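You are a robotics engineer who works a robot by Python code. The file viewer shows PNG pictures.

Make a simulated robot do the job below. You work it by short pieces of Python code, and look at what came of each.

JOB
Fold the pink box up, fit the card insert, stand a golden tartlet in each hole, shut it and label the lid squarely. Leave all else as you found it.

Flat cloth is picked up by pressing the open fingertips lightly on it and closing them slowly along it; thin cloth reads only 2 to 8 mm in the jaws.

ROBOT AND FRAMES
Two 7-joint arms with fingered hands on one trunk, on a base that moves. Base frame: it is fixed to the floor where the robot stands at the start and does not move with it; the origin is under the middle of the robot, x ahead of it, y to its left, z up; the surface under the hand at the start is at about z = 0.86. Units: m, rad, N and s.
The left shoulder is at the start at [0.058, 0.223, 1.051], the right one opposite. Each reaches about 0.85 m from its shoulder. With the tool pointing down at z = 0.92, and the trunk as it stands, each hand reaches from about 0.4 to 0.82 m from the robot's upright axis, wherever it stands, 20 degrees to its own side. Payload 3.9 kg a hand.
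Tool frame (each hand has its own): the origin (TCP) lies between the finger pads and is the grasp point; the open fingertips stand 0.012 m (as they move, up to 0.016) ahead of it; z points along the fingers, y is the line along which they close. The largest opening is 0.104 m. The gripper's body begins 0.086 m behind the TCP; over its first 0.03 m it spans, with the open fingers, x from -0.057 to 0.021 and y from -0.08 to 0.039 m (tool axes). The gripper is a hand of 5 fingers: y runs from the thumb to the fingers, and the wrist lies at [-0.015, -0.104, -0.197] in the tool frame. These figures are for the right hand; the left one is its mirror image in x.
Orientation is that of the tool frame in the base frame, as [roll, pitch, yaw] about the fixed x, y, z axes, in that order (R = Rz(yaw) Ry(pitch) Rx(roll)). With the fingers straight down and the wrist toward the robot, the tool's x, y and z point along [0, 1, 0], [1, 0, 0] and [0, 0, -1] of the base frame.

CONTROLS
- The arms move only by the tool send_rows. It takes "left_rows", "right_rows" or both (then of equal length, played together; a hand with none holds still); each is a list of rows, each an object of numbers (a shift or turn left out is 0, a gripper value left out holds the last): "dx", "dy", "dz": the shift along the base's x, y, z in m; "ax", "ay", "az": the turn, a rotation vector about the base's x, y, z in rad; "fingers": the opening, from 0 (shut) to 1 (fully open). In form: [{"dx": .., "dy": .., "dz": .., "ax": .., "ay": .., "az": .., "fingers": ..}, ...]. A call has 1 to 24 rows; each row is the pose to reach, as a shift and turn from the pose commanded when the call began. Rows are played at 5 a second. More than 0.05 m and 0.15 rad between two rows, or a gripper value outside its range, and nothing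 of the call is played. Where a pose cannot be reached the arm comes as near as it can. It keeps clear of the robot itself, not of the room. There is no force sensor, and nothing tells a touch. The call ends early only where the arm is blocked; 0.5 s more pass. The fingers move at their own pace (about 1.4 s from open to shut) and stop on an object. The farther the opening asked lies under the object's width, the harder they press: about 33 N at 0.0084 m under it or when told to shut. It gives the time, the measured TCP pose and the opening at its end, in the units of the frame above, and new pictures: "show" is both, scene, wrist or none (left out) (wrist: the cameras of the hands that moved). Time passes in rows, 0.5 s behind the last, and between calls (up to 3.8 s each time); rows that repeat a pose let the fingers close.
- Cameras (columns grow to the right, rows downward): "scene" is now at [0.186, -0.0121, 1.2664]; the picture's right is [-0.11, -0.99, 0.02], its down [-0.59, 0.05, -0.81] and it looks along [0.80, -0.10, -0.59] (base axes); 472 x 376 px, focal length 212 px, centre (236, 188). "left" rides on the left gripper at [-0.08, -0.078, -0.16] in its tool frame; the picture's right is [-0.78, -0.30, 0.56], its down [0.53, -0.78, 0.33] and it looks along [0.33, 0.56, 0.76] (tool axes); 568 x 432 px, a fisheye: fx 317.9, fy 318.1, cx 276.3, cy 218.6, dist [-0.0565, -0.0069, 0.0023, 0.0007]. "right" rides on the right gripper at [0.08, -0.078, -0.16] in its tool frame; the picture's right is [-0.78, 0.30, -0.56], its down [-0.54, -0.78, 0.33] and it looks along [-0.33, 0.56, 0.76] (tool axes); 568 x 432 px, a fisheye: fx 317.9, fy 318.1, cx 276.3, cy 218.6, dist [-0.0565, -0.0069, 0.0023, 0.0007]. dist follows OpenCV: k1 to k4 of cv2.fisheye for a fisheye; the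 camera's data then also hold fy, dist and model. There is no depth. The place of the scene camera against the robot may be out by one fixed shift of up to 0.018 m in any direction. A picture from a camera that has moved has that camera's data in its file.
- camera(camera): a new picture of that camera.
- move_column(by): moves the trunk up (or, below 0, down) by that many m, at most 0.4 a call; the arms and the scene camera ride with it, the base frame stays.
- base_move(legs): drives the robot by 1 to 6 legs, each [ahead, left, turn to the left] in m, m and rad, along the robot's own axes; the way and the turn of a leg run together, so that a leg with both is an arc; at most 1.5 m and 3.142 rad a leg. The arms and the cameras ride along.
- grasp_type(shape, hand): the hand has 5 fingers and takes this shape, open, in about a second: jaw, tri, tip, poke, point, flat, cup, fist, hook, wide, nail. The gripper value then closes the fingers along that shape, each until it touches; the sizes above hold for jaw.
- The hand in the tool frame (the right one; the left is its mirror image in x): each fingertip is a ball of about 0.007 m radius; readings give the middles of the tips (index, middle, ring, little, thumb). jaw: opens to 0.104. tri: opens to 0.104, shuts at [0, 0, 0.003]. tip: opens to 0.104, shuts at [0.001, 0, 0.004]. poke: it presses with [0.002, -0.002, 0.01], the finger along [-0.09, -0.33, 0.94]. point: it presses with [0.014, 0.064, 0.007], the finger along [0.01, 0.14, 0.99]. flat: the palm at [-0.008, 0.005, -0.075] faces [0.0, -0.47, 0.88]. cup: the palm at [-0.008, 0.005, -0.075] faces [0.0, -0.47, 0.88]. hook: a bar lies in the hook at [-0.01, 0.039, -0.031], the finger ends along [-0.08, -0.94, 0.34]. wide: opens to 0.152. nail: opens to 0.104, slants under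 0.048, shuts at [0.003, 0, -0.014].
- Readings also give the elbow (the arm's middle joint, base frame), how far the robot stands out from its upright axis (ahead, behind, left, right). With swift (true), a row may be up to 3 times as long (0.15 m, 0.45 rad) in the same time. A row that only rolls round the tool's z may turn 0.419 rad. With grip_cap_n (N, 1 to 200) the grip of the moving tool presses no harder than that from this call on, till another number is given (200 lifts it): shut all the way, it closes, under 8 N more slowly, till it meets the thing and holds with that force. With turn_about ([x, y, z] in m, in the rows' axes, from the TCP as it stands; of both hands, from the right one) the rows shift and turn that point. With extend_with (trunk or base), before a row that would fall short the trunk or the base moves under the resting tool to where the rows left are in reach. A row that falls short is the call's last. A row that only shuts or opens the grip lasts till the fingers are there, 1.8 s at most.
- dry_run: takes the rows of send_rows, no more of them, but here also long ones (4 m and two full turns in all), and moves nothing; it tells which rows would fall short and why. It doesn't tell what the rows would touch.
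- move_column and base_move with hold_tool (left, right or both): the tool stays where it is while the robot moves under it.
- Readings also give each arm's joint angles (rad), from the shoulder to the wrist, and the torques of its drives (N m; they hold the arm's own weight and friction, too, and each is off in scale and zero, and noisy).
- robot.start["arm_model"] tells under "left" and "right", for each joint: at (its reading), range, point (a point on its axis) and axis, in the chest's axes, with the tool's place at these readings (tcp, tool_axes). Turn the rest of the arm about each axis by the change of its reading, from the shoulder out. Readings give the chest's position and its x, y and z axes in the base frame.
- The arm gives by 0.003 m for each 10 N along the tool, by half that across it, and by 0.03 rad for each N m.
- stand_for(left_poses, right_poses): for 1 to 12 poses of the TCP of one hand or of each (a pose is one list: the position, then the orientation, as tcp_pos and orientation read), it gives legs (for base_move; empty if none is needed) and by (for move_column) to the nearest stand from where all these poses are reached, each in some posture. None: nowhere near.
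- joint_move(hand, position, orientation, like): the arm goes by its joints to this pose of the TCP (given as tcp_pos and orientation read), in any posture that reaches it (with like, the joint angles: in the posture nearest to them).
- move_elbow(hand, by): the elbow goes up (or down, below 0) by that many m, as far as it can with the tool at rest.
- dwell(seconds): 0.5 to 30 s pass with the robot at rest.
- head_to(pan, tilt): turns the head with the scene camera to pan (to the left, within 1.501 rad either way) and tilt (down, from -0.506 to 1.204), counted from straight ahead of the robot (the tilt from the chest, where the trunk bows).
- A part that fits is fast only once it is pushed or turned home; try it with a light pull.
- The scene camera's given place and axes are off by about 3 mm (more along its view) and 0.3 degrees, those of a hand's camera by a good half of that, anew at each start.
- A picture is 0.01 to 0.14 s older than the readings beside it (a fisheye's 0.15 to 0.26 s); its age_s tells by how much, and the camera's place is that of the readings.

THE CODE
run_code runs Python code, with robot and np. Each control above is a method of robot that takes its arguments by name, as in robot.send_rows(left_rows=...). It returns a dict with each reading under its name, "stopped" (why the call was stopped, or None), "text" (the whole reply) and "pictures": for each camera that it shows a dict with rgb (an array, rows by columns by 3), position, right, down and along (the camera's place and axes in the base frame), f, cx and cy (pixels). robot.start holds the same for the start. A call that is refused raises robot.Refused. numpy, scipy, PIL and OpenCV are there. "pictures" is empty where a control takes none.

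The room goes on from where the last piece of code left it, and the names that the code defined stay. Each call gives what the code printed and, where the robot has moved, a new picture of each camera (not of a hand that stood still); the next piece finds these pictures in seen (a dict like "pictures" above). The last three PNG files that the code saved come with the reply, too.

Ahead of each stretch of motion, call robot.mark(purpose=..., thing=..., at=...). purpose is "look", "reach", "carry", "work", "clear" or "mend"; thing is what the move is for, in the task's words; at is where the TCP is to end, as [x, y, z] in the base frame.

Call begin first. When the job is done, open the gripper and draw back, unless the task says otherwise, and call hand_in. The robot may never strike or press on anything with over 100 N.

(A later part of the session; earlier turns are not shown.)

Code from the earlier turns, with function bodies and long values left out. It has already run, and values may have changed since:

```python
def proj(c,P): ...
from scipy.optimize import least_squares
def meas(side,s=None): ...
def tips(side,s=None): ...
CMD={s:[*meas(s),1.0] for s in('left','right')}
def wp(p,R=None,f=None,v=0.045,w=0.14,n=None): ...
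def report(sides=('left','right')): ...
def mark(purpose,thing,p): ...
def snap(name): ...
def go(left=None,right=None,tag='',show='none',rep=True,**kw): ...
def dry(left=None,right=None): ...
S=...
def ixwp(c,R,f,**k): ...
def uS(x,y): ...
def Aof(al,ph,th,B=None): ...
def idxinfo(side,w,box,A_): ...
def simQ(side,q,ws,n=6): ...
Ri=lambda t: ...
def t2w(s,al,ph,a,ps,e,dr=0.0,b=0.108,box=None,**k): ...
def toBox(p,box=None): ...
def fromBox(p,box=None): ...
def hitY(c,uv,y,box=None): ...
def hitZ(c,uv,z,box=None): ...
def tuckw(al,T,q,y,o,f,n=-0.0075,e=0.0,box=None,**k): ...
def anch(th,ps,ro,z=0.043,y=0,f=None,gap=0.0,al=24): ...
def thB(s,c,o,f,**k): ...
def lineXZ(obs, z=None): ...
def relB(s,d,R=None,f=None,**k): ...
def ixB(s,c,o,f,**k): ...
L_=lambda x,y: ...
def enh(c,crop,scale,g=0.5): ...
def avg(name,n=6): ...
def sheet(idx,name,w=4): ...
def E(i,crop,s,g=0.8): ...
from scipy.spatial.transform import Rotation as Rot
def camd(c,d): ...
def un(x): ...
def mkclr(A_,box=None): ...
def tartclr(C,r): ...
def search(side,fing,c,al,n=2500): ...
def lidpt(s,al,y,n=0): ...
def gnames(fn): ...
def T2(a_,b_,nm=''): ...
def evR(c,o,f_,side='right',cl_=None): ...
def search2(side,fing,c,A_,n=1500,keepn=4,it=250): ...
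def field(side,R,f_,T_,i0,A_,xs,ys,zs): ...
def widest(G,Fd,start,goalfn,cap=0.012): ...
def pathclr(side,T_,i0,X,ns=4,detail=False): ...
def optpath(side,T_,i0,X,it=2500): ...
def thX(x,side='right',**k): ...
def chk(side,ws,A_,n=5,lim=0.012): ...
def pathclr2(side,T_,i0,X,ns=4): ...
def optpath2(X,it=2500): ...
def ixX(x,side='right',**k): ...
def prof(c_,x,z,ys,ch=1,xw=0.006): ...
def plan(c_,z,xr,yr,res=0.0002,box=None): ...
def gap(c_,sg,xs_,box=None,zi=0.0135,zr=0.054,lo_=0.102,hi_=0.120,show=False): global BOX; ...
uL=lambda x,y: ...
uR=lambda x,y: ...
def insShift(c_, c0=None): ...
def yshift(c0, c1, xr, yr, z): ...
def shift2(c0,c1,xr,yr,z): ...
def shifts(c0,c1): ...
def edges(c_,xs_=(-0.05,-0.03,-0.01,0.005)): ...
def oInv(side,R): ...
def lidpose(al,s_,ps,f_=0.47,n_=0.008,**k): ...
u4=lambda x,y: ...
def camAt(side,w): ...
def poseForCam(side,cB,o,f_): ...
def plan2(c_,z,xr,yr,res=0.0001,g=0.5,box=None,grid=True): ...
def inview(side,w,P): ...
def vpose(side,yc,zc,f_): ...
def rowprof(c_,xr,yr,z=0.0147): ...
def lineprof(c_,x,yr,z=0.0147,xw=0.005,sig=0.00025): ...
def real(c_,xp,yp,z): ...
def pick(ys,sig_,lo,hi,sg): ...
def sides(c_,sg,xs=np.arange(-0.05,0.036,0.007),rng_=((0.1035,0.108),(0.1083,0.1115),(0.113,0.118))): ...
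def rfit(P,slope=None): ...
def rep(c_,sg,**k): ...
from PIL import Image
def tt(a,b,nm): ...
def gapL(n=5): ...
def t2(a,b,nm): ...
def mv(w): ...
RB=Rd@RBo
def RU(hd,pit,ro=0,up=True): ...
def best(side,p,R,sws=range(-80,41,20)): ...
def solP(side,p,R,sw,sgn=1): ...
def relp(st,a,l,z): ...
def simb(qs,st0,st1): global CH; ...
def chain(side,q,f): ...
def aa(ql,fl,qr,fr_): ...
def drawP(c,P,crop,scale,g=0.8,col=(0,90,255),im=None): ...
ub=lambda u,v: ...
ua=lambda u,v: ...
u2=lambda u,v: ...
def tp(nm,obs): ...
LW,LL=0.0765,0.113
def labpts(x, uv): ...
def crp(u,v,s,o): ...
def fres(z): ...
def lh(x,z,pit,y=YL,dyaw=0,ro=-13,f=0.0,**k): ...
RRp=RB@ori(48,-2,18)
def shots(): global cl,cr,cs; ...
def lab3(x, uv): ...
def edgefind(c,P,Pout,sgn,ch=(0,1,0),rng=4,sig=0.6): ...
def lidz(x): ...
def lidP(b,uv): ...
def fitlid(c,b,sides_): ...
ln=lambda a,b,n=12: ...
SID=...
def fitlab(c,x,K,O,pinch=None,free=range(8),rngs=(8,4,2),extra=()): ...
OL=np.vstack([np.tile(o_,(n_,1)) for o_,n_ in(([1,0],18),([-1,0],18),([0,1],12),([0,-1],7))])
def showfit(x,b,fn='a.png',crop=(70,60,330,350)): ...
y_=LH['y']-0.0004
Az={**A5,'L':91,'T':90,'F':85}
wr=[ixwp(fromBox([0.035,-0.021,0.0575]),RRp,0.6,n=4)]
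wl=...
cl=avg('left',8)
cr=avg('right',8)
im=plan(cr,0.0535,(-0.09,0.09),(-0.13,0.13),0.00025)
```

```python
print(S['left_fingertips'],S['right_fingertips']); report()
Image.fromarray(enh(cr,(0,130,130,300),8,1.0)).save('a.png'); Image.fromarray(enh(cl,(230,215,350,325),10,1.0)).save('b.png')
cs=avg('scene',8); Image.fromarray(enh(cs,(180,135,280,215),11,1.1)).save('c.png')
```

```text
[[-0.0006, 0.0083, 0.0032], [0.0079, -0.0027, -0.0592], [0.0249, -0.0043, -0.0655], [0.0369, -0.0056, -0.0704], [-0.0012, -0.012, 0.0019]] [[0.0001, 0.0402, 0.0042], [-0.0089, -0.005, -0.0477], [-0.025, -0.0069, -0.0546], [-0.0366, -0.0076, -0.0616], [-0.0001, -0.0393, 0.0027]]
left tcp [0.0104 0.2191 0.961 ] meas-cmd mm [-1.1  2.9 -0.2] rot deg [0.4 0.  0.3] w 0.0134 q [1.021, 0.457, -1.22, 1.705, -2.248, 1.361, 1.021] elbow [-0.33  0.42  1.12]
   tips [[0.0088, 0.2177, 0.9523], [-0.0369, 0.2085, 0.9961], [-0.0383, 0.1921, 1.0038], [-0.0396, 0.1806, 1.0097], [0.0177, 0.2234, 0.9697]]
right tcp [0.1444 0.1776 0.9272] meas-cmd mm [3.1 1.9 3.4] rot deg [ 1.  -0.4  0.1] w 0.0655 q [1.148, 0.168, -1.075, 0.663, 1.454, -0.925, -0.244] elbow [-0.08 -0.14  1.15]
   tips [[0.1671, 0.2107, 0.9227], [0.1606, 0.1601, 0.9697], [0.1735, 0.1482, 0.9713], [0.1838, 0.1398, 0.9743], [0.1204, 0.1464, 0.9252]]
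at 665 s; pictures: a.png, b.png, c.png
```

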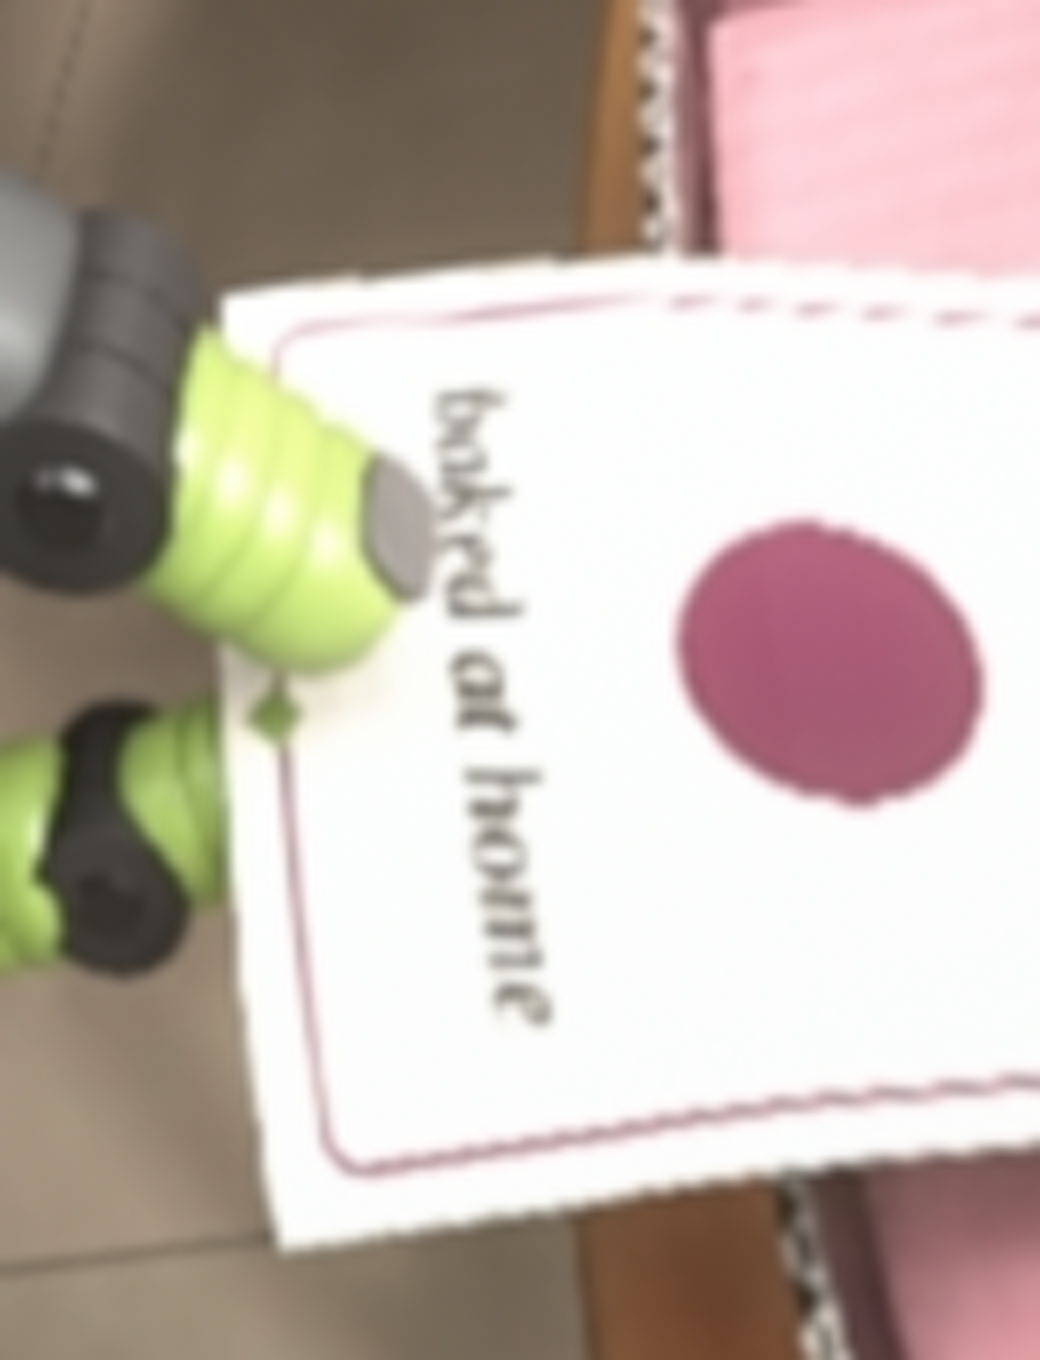

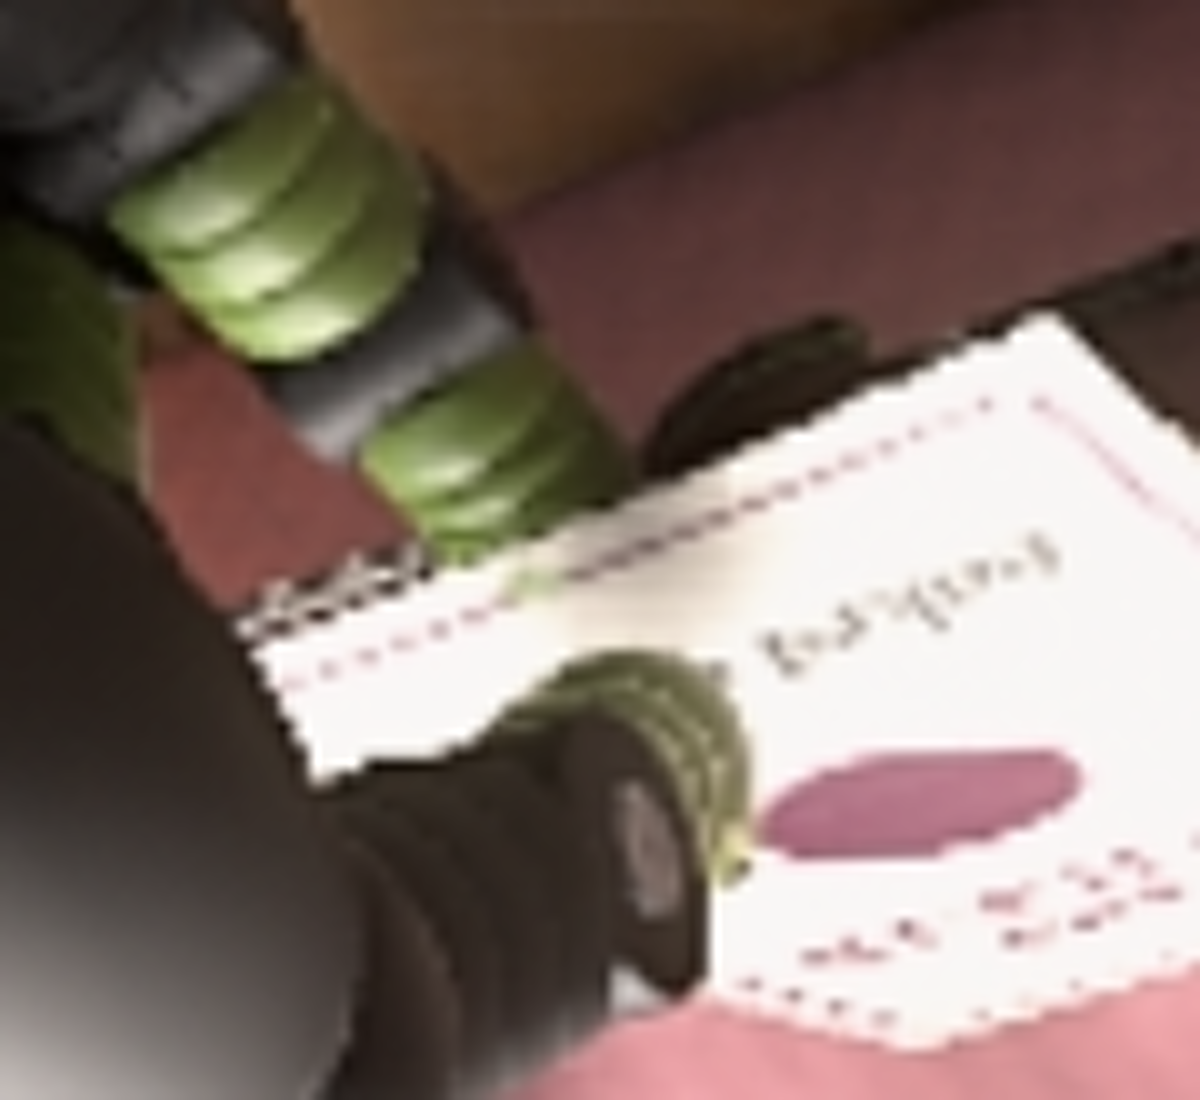

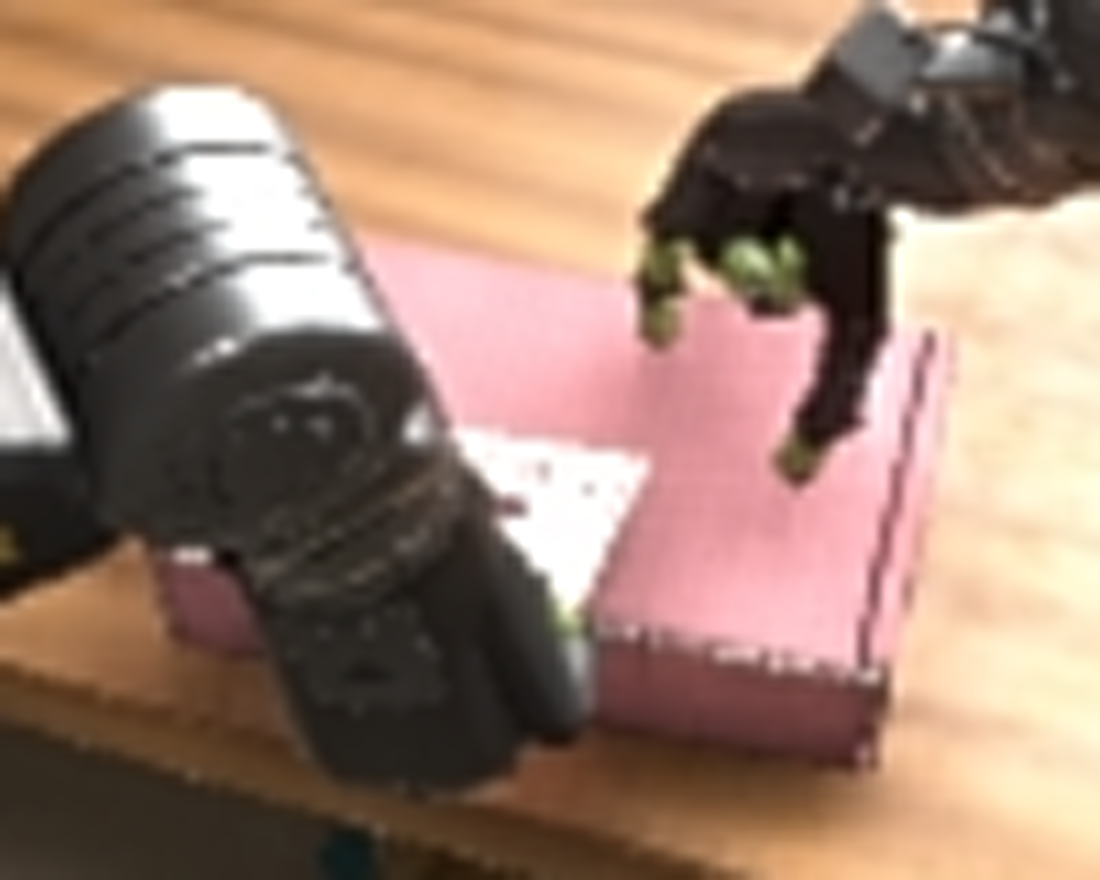

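```python
Image.fromarray(enh(cr,(0,130,240,310),5,1.5)).save('a.png')
man=[(cr,[1,0],crp(220,296,8,(0,130))),(cr,[-1,0],crp(281,1253,8,(0,130))),(cr,[1,1],np.array([178,168.5])),(cr,[-1,1],np.array([210.5,263])),
 (cl,[1,1],crp(893,418,7,(270,235))),(cl,[-1,1],crp(365,598,7,(270,235))),(cl,[1,0],crp(455,78,7,(270,235))),(cl,[1,1/3],crp(650,265,7,(270,235)))]
x=np.array([-0.12,0.005,0.098,0,0.35,0,0.15,0,1,1])
so=least_squares(lambda z:np.ravel([proj(c_,fromBox(lab3(np.r_[z,1,1],k)[0]))-uv for c_,k,uv in man]),x[:8],x_scale=np.r_[[0.001]*3,[0.01]*5]); x[:8]=so.x; print(so.fun.round(1),x.round(4))
KL3=np.vstack([ln([1,0.1],[1,0.97],18),ln([-1,0.03],[-1,0.97],18),ln([-0.9,1],[0.9,1],12),ln([-0.9,0],[-0.3,0],7)])
xl5=fitlab(cr,x,KL3,OL,rngs=(2,1.5),extra=man[4:])
p_,R_=meas('left'); Rl=RB@Rot.from_euler('xyz',xl5[3:6]).as_matrix()
print('index in label',(Rl.T@(tips('left')[0]-fromBox(xl5[:3]))*1000).round(1),'thumb',(Rl.T@(tips('left')[4]-fromBox(xl5[:3]))*1000).round(1))
r=robot.camera(camera='left'); print(r['text'][:300])
```

```text
[ 0.3  1.  -0.2  1.2 -2.3  0.7 -0.2  0.2  0.7  1.  -0.2  1.1  1.2  1.   1.6 -0.5] [-0.1222  0.003   0.0977  0.0005  0.3357  0.0484  0.1115 -0.      1.      1.    ]
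label [-121.8    3.5   98.4] rpy [-0.14 18.21  2.66] droop [7.5 0. ] sc [1. 1.] res 0.05 [0.4 0.7 0.  0.7 0.6 0.6 0.7 0.4]
corners [[-20.1, 46.5, 53.9], [-16.5, -30.0, 54.0], [-123.6, 41.7, 98.3], [-120.0, -34.8, 98.5]]
index in label [ 6.3 -0.9 -5.6] thumb [10.   3.5 14. ]
taken
at 665 s; pictures: a.png
```

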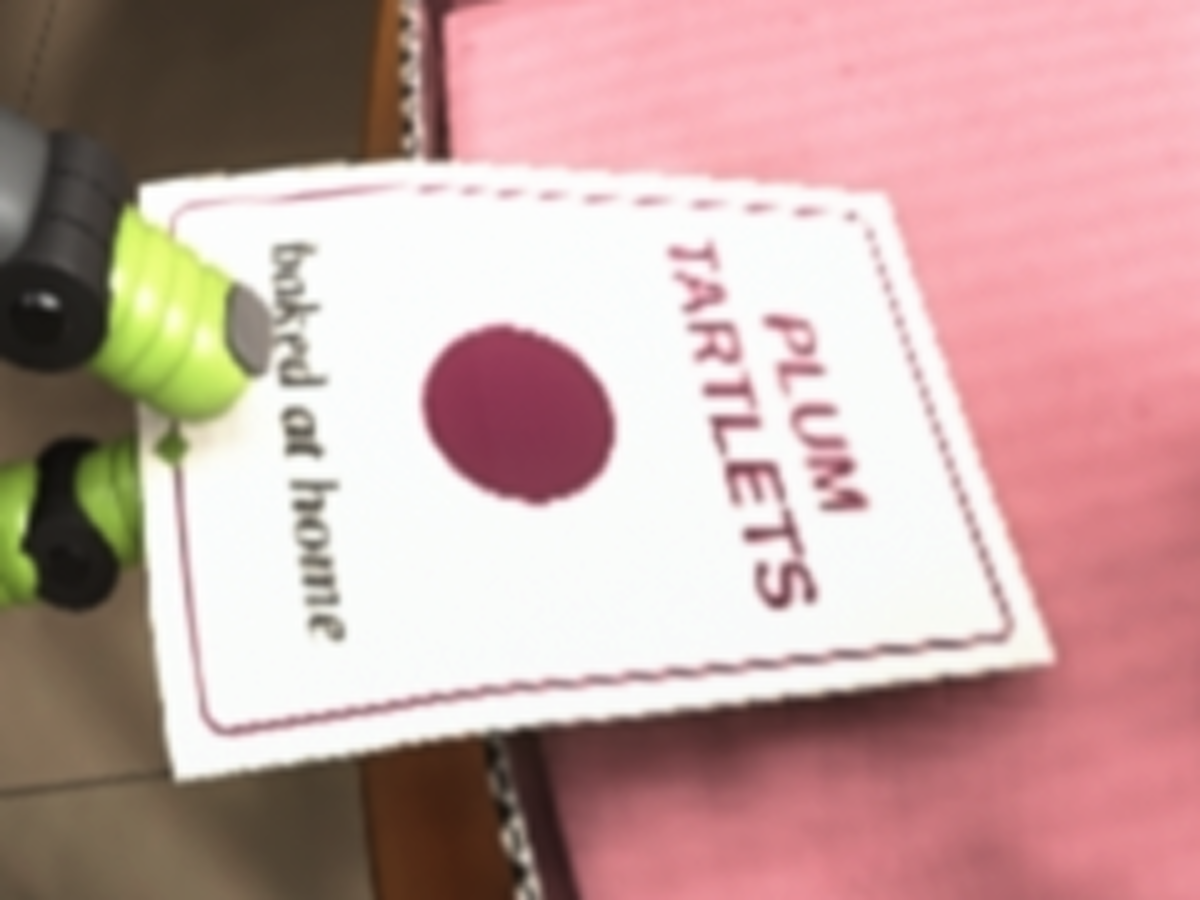

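```python
def labT(x): return fromBox(x[:3]),RB@Rot.from_euler('xyz',x[3:6]).as_matrix()
def mvlab(xfrom,xto,base=None,f=None,**k):
    (p0,R0),(p1,R1)=labT(xfrom),labT(xto); D=R1@R0.T; b=base or CMD['left']
    return wp(p1+D@(b[0]-p0),D@b[1],f,**k)
def tgt(b,back,z,pit):
    # near-edge pose for a label whose far edge lies on its mark; b: lid fit
    c_,s_=np.cos(b[2]),np.sin(b[2]); q=np.array([-0.003+LL/2-back,-0.0197]); xy=b[:2]+[c_*q[0]-s_*q[1],s_*q[0]+c_*q[1]]
    return np.r_[xy,z,0,np.radians(pit),b[2]]
b0=np.array([-0.010,-0.003,np.radians(1.2),0.076,0.1077])
t1=tgt(b0,0.0954,0.122,18.2)
mid=(xl5[:6]+t1)/2; mid[2]=0.124; mid[0]=-0.105
wl=[mvlab(xl5,mid,n=3),mvlab(xl5,t1,v=0.02)]
wr=[ixwp(fromBox([0.036,-0.023,0.075]),RRp,0.6,n=1),ixwp(fromBox([0.03,-0.085,0.10]),RRp,0.6,n=3)]
print(dry(left=wl,right=wr), toBox(wl[-1]['p']))
mark('mend','label',wl[-1]['p'])
go(left=wl,right=wr,tag='hovLabel3')
shots()
bl=fitlid(cr,b0,SID)
x=np.r_[t1,np.radians([17.8,3.7]),1,1]; xl6=fitlab(cr,x,KL3,OL,rngs=(6,3,2))
showfit(xl6,bl,crop=(50,60,330,350))
Image.fromarray(drawP(cl,fromBox(lab3(xl6,[[1,0],[1,1/3],[1,2/3],[1,1],[-1,1],[-1,2/3],[-1,1/3],[-1,0]])),(230,180,450,340),5,1.3)).save('b.png')
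```

```text
left every row is in reach
right every row is in reach
True [-0.0447 -0.0262  0.1236]
hovLabel3 rows 6 t 666.6
left tcp [0.0826 0.1961 0.9828] meas-cmd mm [-1.1  1.3 -2. ] rot deg [0.2 0.2 0.2] w 0.0132 q [1.127, 0.267, -1.206, 1.393, -2.185, 1.34, 0.88] elbow [-0.28  0.37  1.14]
   tips [[0.0805, 0.196, 0.9732], [0.0358, 0.1868, 1.0175], [0.0334, 0.1706, 1.0259], [0.0318, 0.1591, 1.0318], [0.0902, 0.2002, 0.9915]]
right tcp [0.1437 0.1102 0.966 ] meas-cmd mm [ 2.2 -1.2 -0.3] rot deg [ 0.1  0.2 -0.1] w 0.0626 q [1.15, 0.41, -1.103, 0.984, 1.475, -1.009, -0.113] elbow [-0.08 -0.22  1.16]
   tips [[0.1653, 0.1416, 0.9613], [0.1603, 0.0934, 1.0087], [0.1732, 0.0815, 1.0103], [0.1834, 0.0731, 1.0133], [0.1195, 0.0792, 0.9648]]
lid c [-9.4 -4.5] yaw 0.99 half [ 76.  107.9] res 0.1
label [-50.6 -18.1 111.5] rpy [-2.13 15.75 -1.66] droop [17.2  2.3] sc [1. 1.] res 0.2 []
corners [[48.7, 16.4, 57.8], [47.2, -60.1, 60.5], [-49.9, 20.1, 110.2], [-51.4, -56.3, 112.9]]
at 667 s; pictures: scene, right, left, a.png, b.png
```

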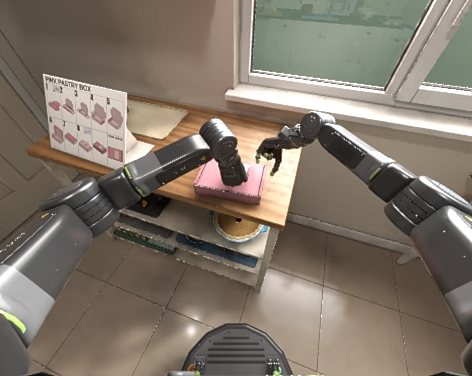

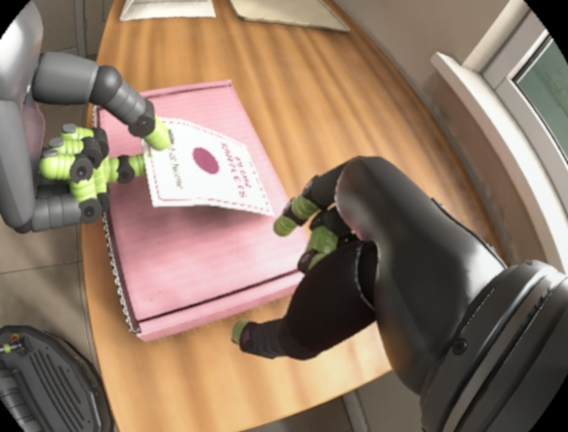

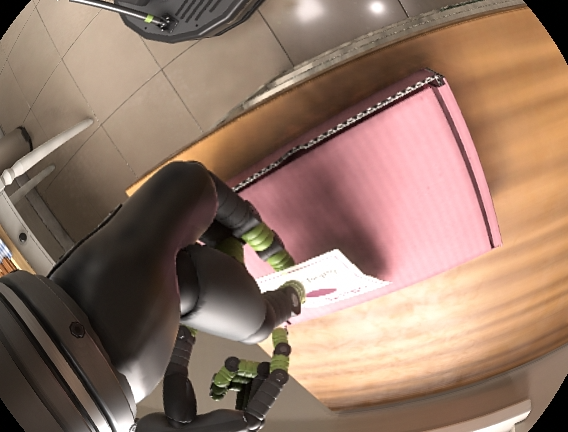

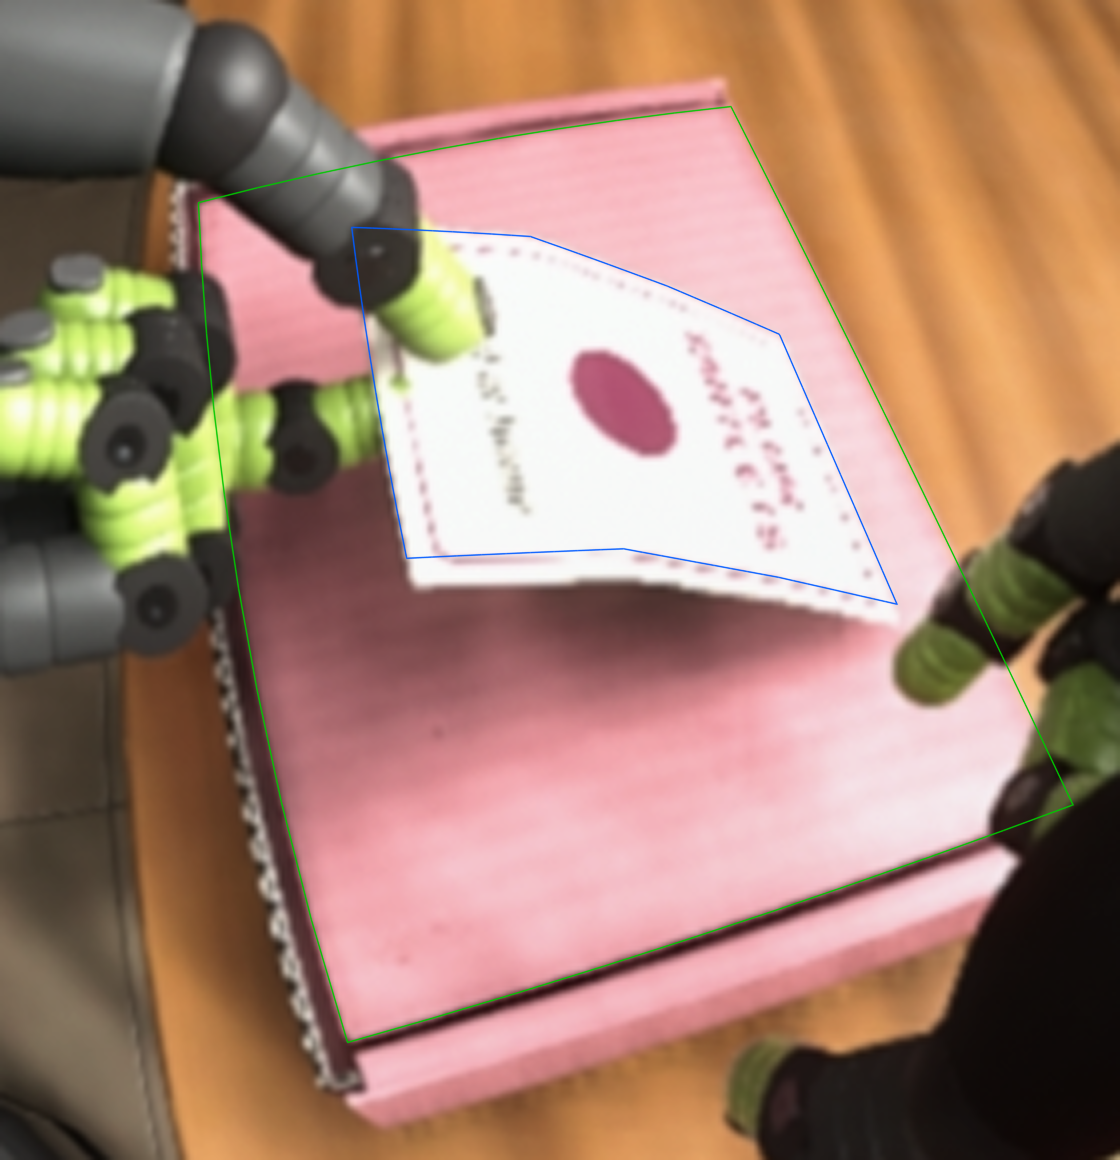

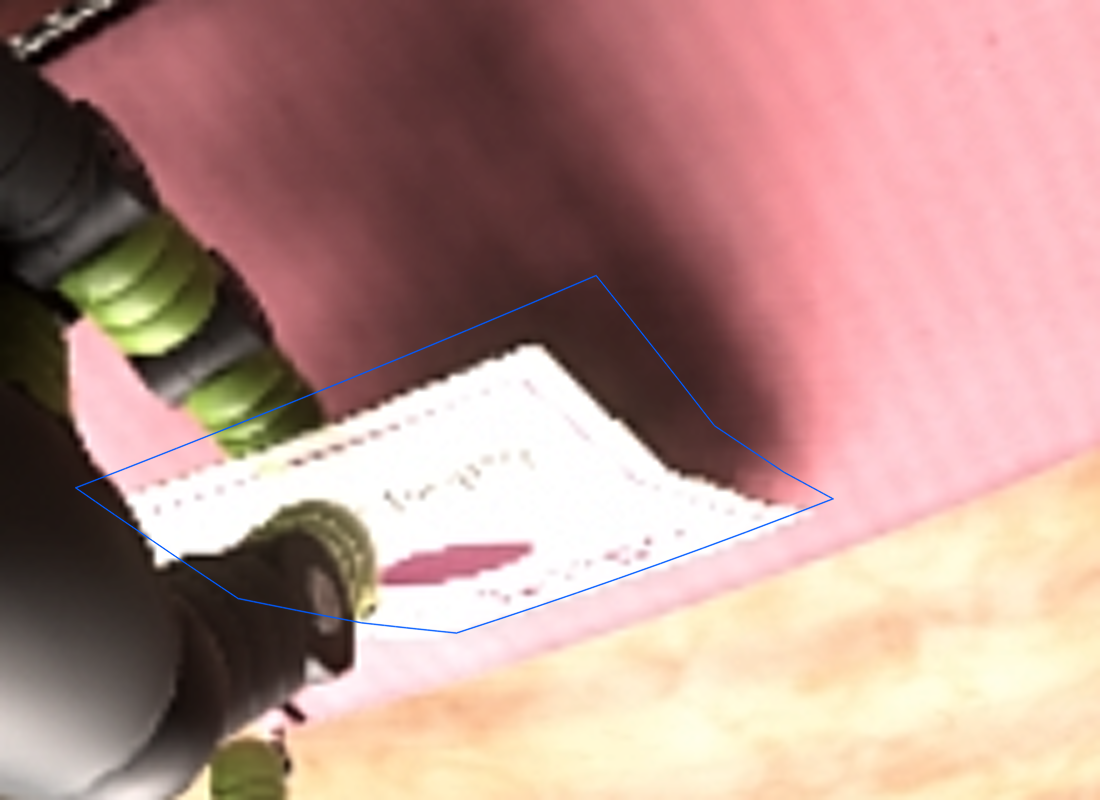

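```python
def fitman(man,x,K=None,O=None):
    x=x.copy()
    so=least_squares(lambda z:np.ravel([proj(c_,fromBox(lab3(np.r_[z,1,1],k)[0]))-uv for c_,k,uv in man]),x[:8],x_scale=np.r_[[0.001]*3,[0.01]*5]); x[:8]=so.x; print(so.fun.round(1))
    return fitlab(cr,x,KL3 if K is None else K,OL if O is None else O,rngs=(1.5,1.5),extra=[m for m in man if m[0] is cl])
R4=lambda u,v:crp(u,v,4,(50,60)); L5=lambda u,v:crp(u,v,5,(230,180))
man=[(cr,[-1,0],R4(414,590)),(cr,[-1,1],R4(897,623)),(cr,[1,1],R4(779,334)),(cr,[1,1/3],R4(530,236)),(cr,[-1,1/3],R4(623,581)),(cl,[1,0],L5(537,343)),(cl,[1,1/3],L5(668,468)),(cl,[1,1],L5(805,510))]
KL3=np.vstack([ln([1,0.2],[1,0.97],18),ln([-1,0.03],[-1,0.97],18),ln([-0.9,1],[0.9,1],12),ln([-0.9,0],[-0.3,0],7)])
xl6=fitman(man,xl6); showfit(xl6,bl,crop=(50,60,330,350))
print('target far edge mid',(tgt(bl,0,0,0)[:2]*1000).round(1),'yaw',np.degrees(bl[2]).round(2))
```

```text
[-0.7 -0.6 -1.1  0.1 -0.1  0.4  0.5  0.7  1.1 -0.1 -0.4 -0.1 -0.4 -0.3  1.   1. ]
label [-50.9 -25.9 117.9] rpy [ 1.   18.59 -1.01] droop [15.7  2.4] sc [1. 1.] res 0.11 [-0.2  0.1 -0.3  0.5 -0.1  0.8]
corners [[47.0, 11.1, 62.8], [45.2, -65.4, 61.5], [-50.0, 12.4, 118.5], [-51.8, -64.1, 117.3]]
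target far edge mid [ 44.4 -23.3] yaw 0.99
at 667 s; pictures: a.png
```

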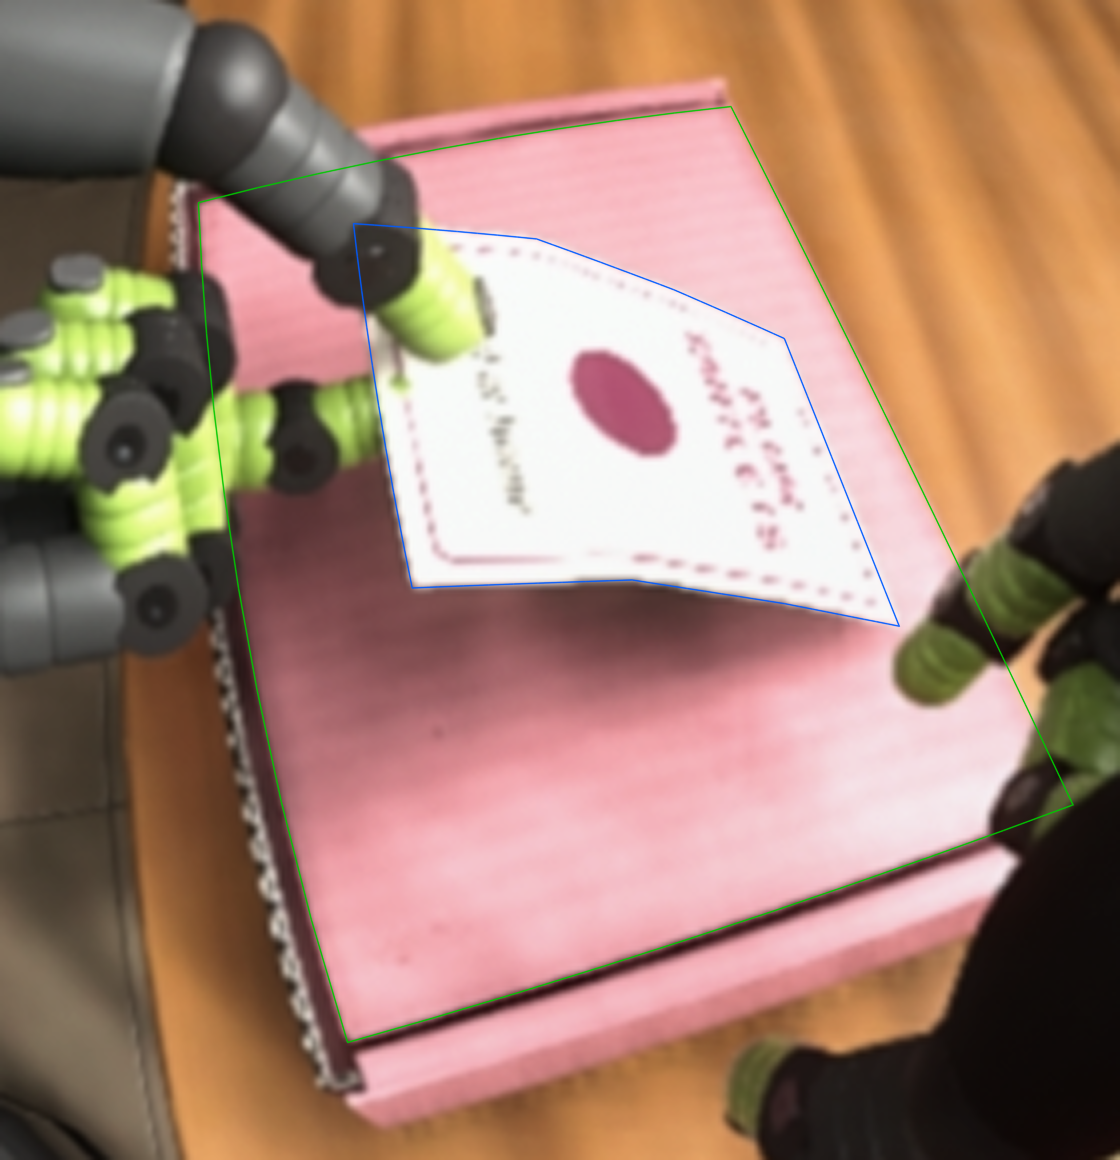

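```python
ta=tgt(bl,0.097,0.1145,18.6)
wl=[mvlab(xl6,ta,n=3)]
mark('mend','label',wl[-1]['p'])
go(left=wl,tag='hovLabel4')
shots()
bl=fitlid(cr,bl,SID)
x=xl6.copy(); x[:6]=ta
ex=[(cl,[1,0],L5(537,343)),(cl,[1,1/3],L5(668,468))]
xl7=fitlab(cr,x,KL3,OL,rngs=(3,2,1.5),extra=ex); showfit(xl7,bl,crop=(50,60,330,350))
print('target far edge mid',(tgt(bl,0,0,0)[:2]*1000).round(1),'yaw',np.degrees(bl[2]).round(2))
```

```text
hovLabel4 rows 3 t 668.0
left tcp [0.0801 0.1976 0.9807] meas-cmd mm [-1.9  1.7 -0.7] rot deg [ 0.2  0.  -0.5] w 0.0118 q [1.117, 0.271, -1.201, 1.403, -2.197, 1.335, 0.916] elbow [-0.28  0.38  1.14]
   tips [[0.0784, 0.1962, 0.9723], [0.0337, 0.1875, 1.0161], [0.0315, 0.1714, 1.0239], [0.0302, 0.1599, 1.03], [0.0875, 0.2021, 0.9893]]
lid c [-9.4 -4.3] yaw 0.99 half [ 76.  108.3] res 0.15
label [-52.6 -24.8 116.2] rpy [-0.69 15.28  1.34] droop [24.1 -4.8] sc [1. 1.] res 0.08 [-0.4 -1.  -0.1  0.3]
corners [[42.8, 15.4, 60.5], [44.9, -61.1, 61.4], [-53.6, 13.5, 115.7], [-51.6, -63.0, 116.6]]
target far edge mid [ 44.4 -23. ] yaw 0.99
at 669 s; pictures: scene, left, a.png
```

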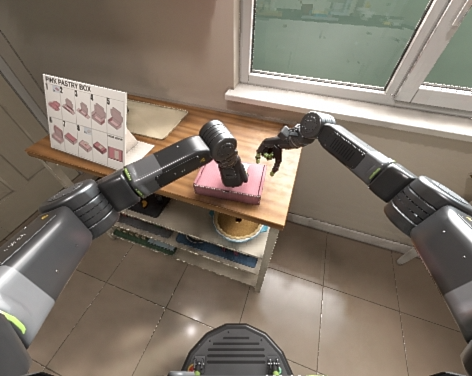

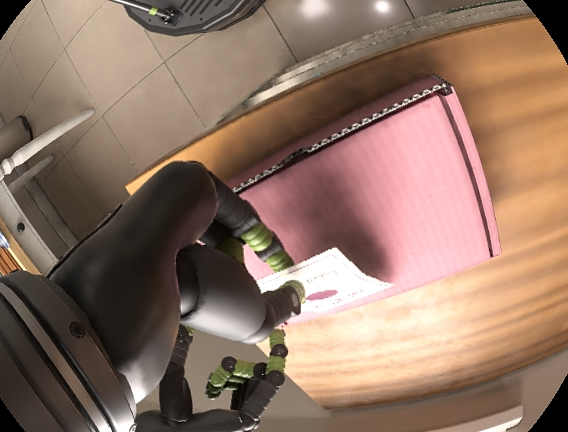

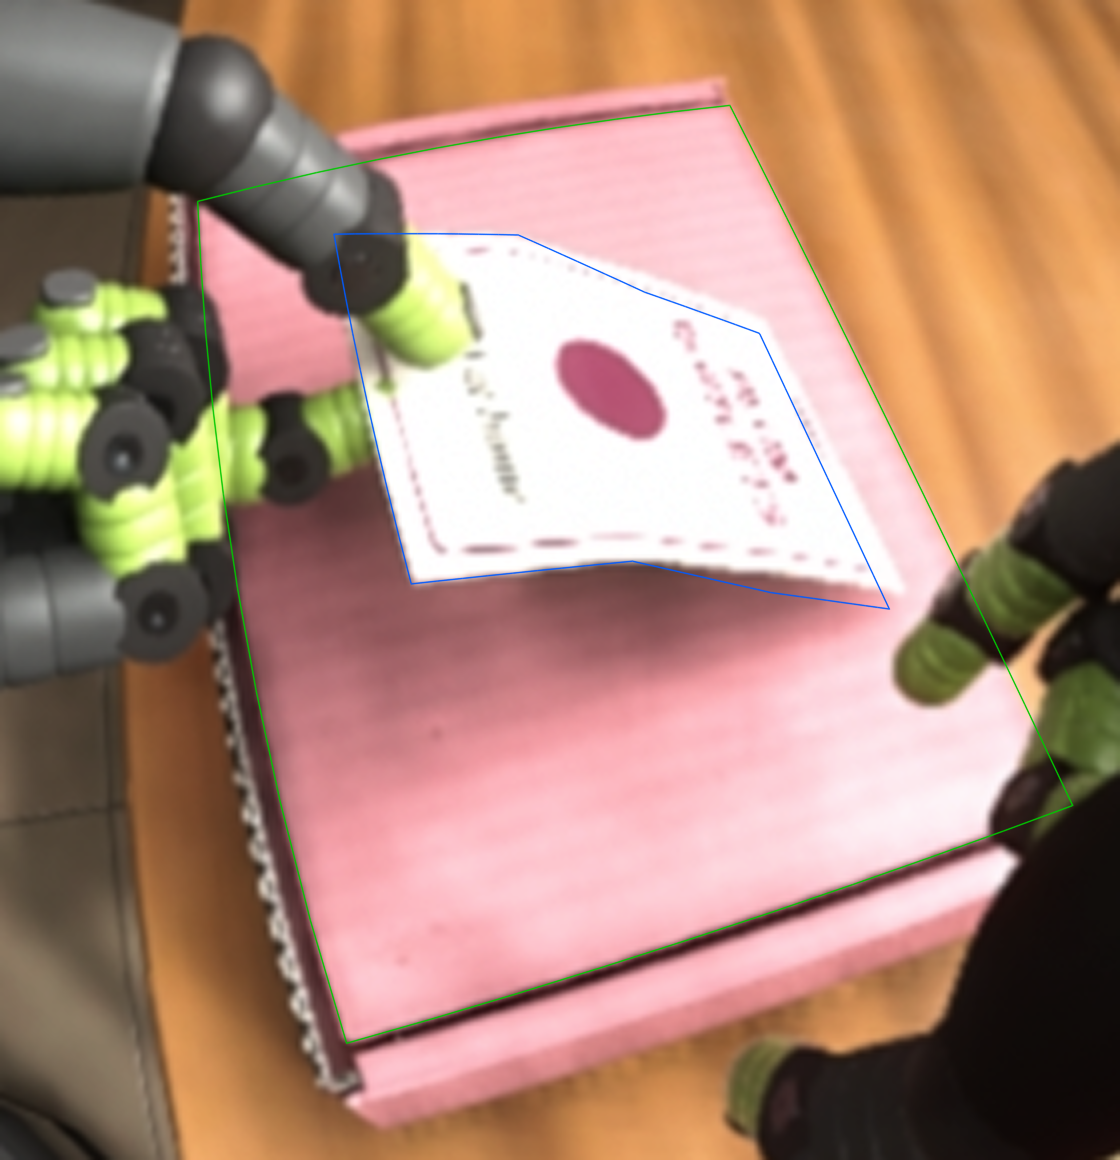

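```python
Image.fromarray(enh(cr,(120,105,290,225),7,1.6)).save('a.png'); Image.fromarray(enh(cl,(245,235,405,325),7,1.6)).save('b.png'); print(S['left_fingertips'])
```

```text
[[-0.0007, 0.0082, 0.0029], [0.0082, -0.0033, -0.0586], [0.0249, -0.0043, -0.0655], [0.0369, -0.0056, -0.0704], [-0.0012, -0.012, 0.0019]]
at 669 s; pictures: a.png, b.png
```

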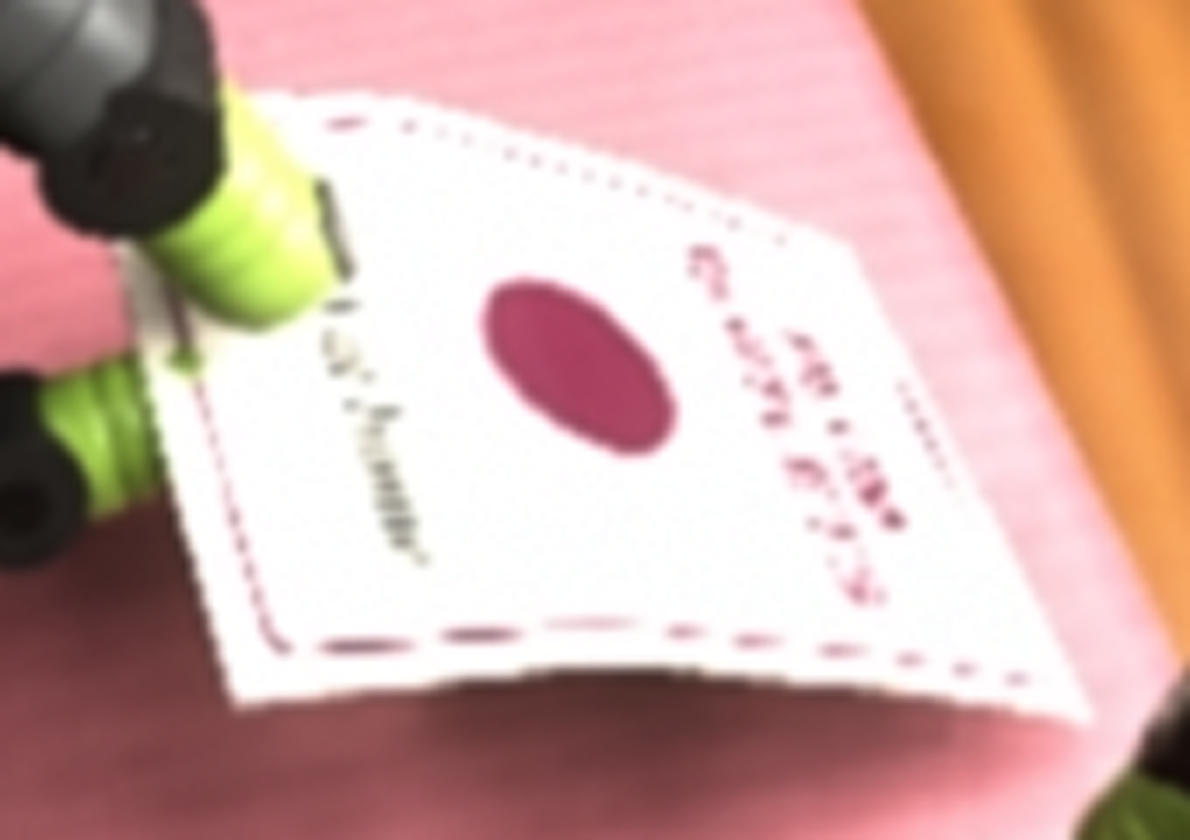

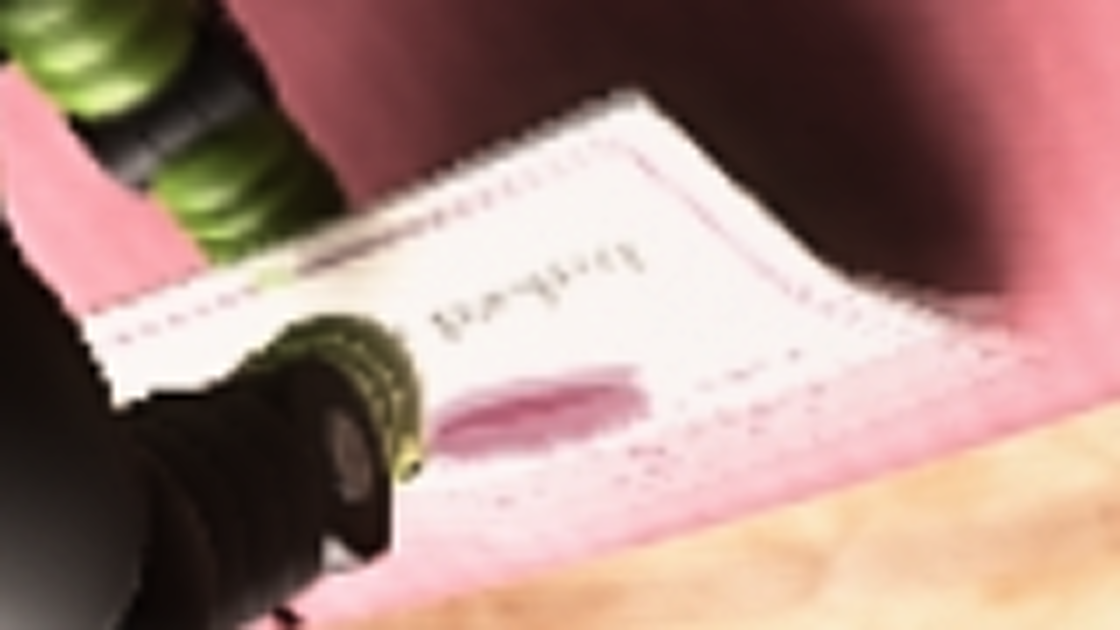

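```python
ims=[]
for i in range(4):
    a=snap('left'); b=snap('right'); ims.append(np.hstack([enh(a,(245,230,405,325),3,1.6),enh(b,(120,120,290,215),3,1.6)]))
Image.fromarray(np.vstack(ims)).save('a.png'); print(S['t'])
```

```text
668.0
at 669 s; pictures: a.png
```

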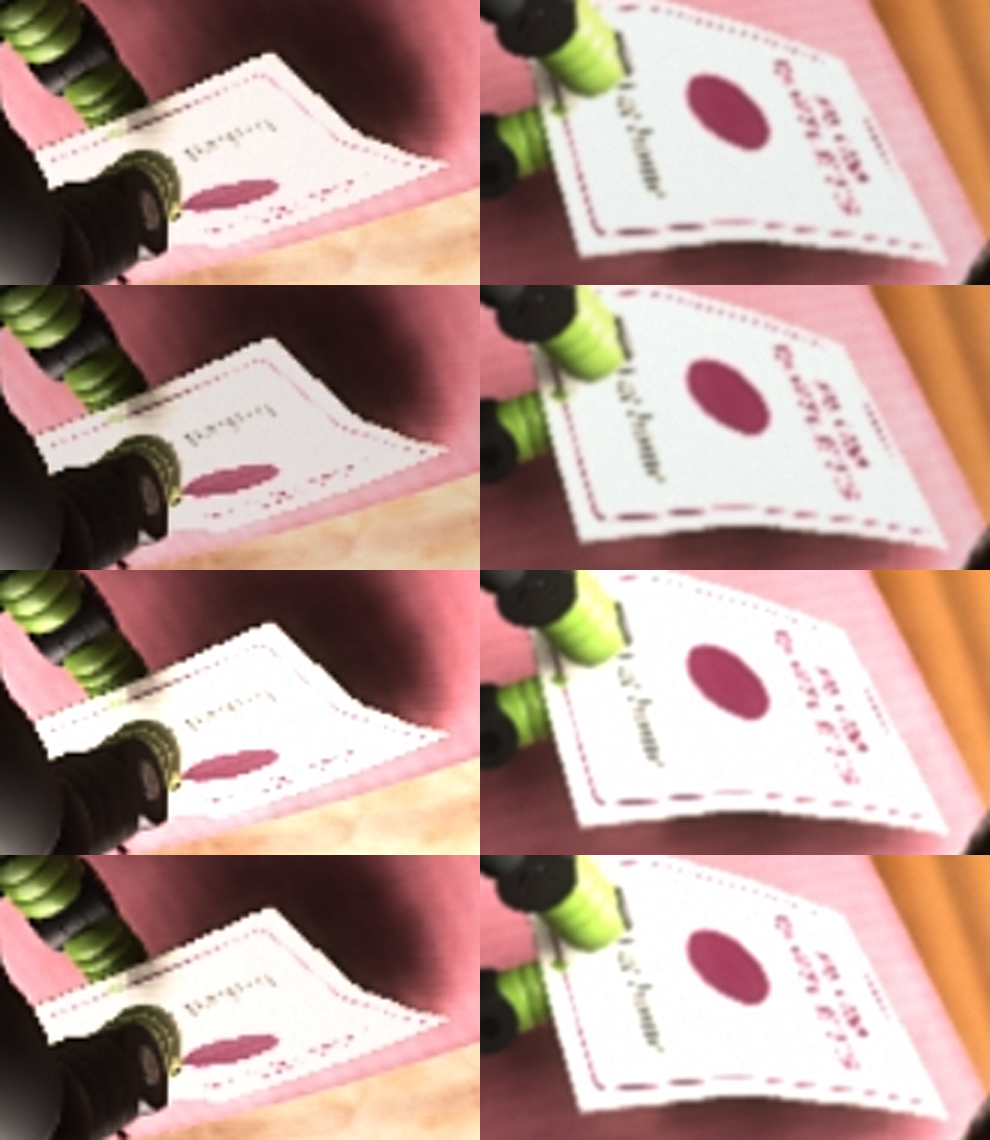

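```python
shots()
R7=lambda u,v:crp(u,v,7,(120,105)); L3=lambda u,v:crp(u,v,3,(245,230))
man=[(cr,[-1,0],R7(233,712)),(cr,[-1,1],R7(1095,724)),(cr,[1,1],R7(850,243)),(cr,[1,1/3],R7(385,95)),(cr,[-1,1/3],R7(615,668)),(cl,[1,0],L3(270,51)),(cl,[1,1/3],L3(357,130)),(cl,[1,1],L3(450,165))]
xl7=fitman(man,xl6); showfit(xl7,bl,crop=(50,60,330,350))
```

```text
[ 0.3 -1.  -1.3 -0.8 -0.1 -0.9  2.7  0.2 -0.3  0.2 -0.5 -0.7 -1.1 -0.6 -0.6  0.2]
label [-53.1 -25.8 117.7] rpy [-0.93 16.47  2.26] droop [15.7  2.6] sc [1. 1.] res 0.09 [-0.6 -0.3 -0.7  0.2 -0.7  0.3]
corners [[44.1, 16.0, 64.9], [47.5, -60.4, 66.1], [-54.8, 12.5, 117.1], [-51.4, -64.0, 118.3]]
at 669 s; pictures: a.png
```

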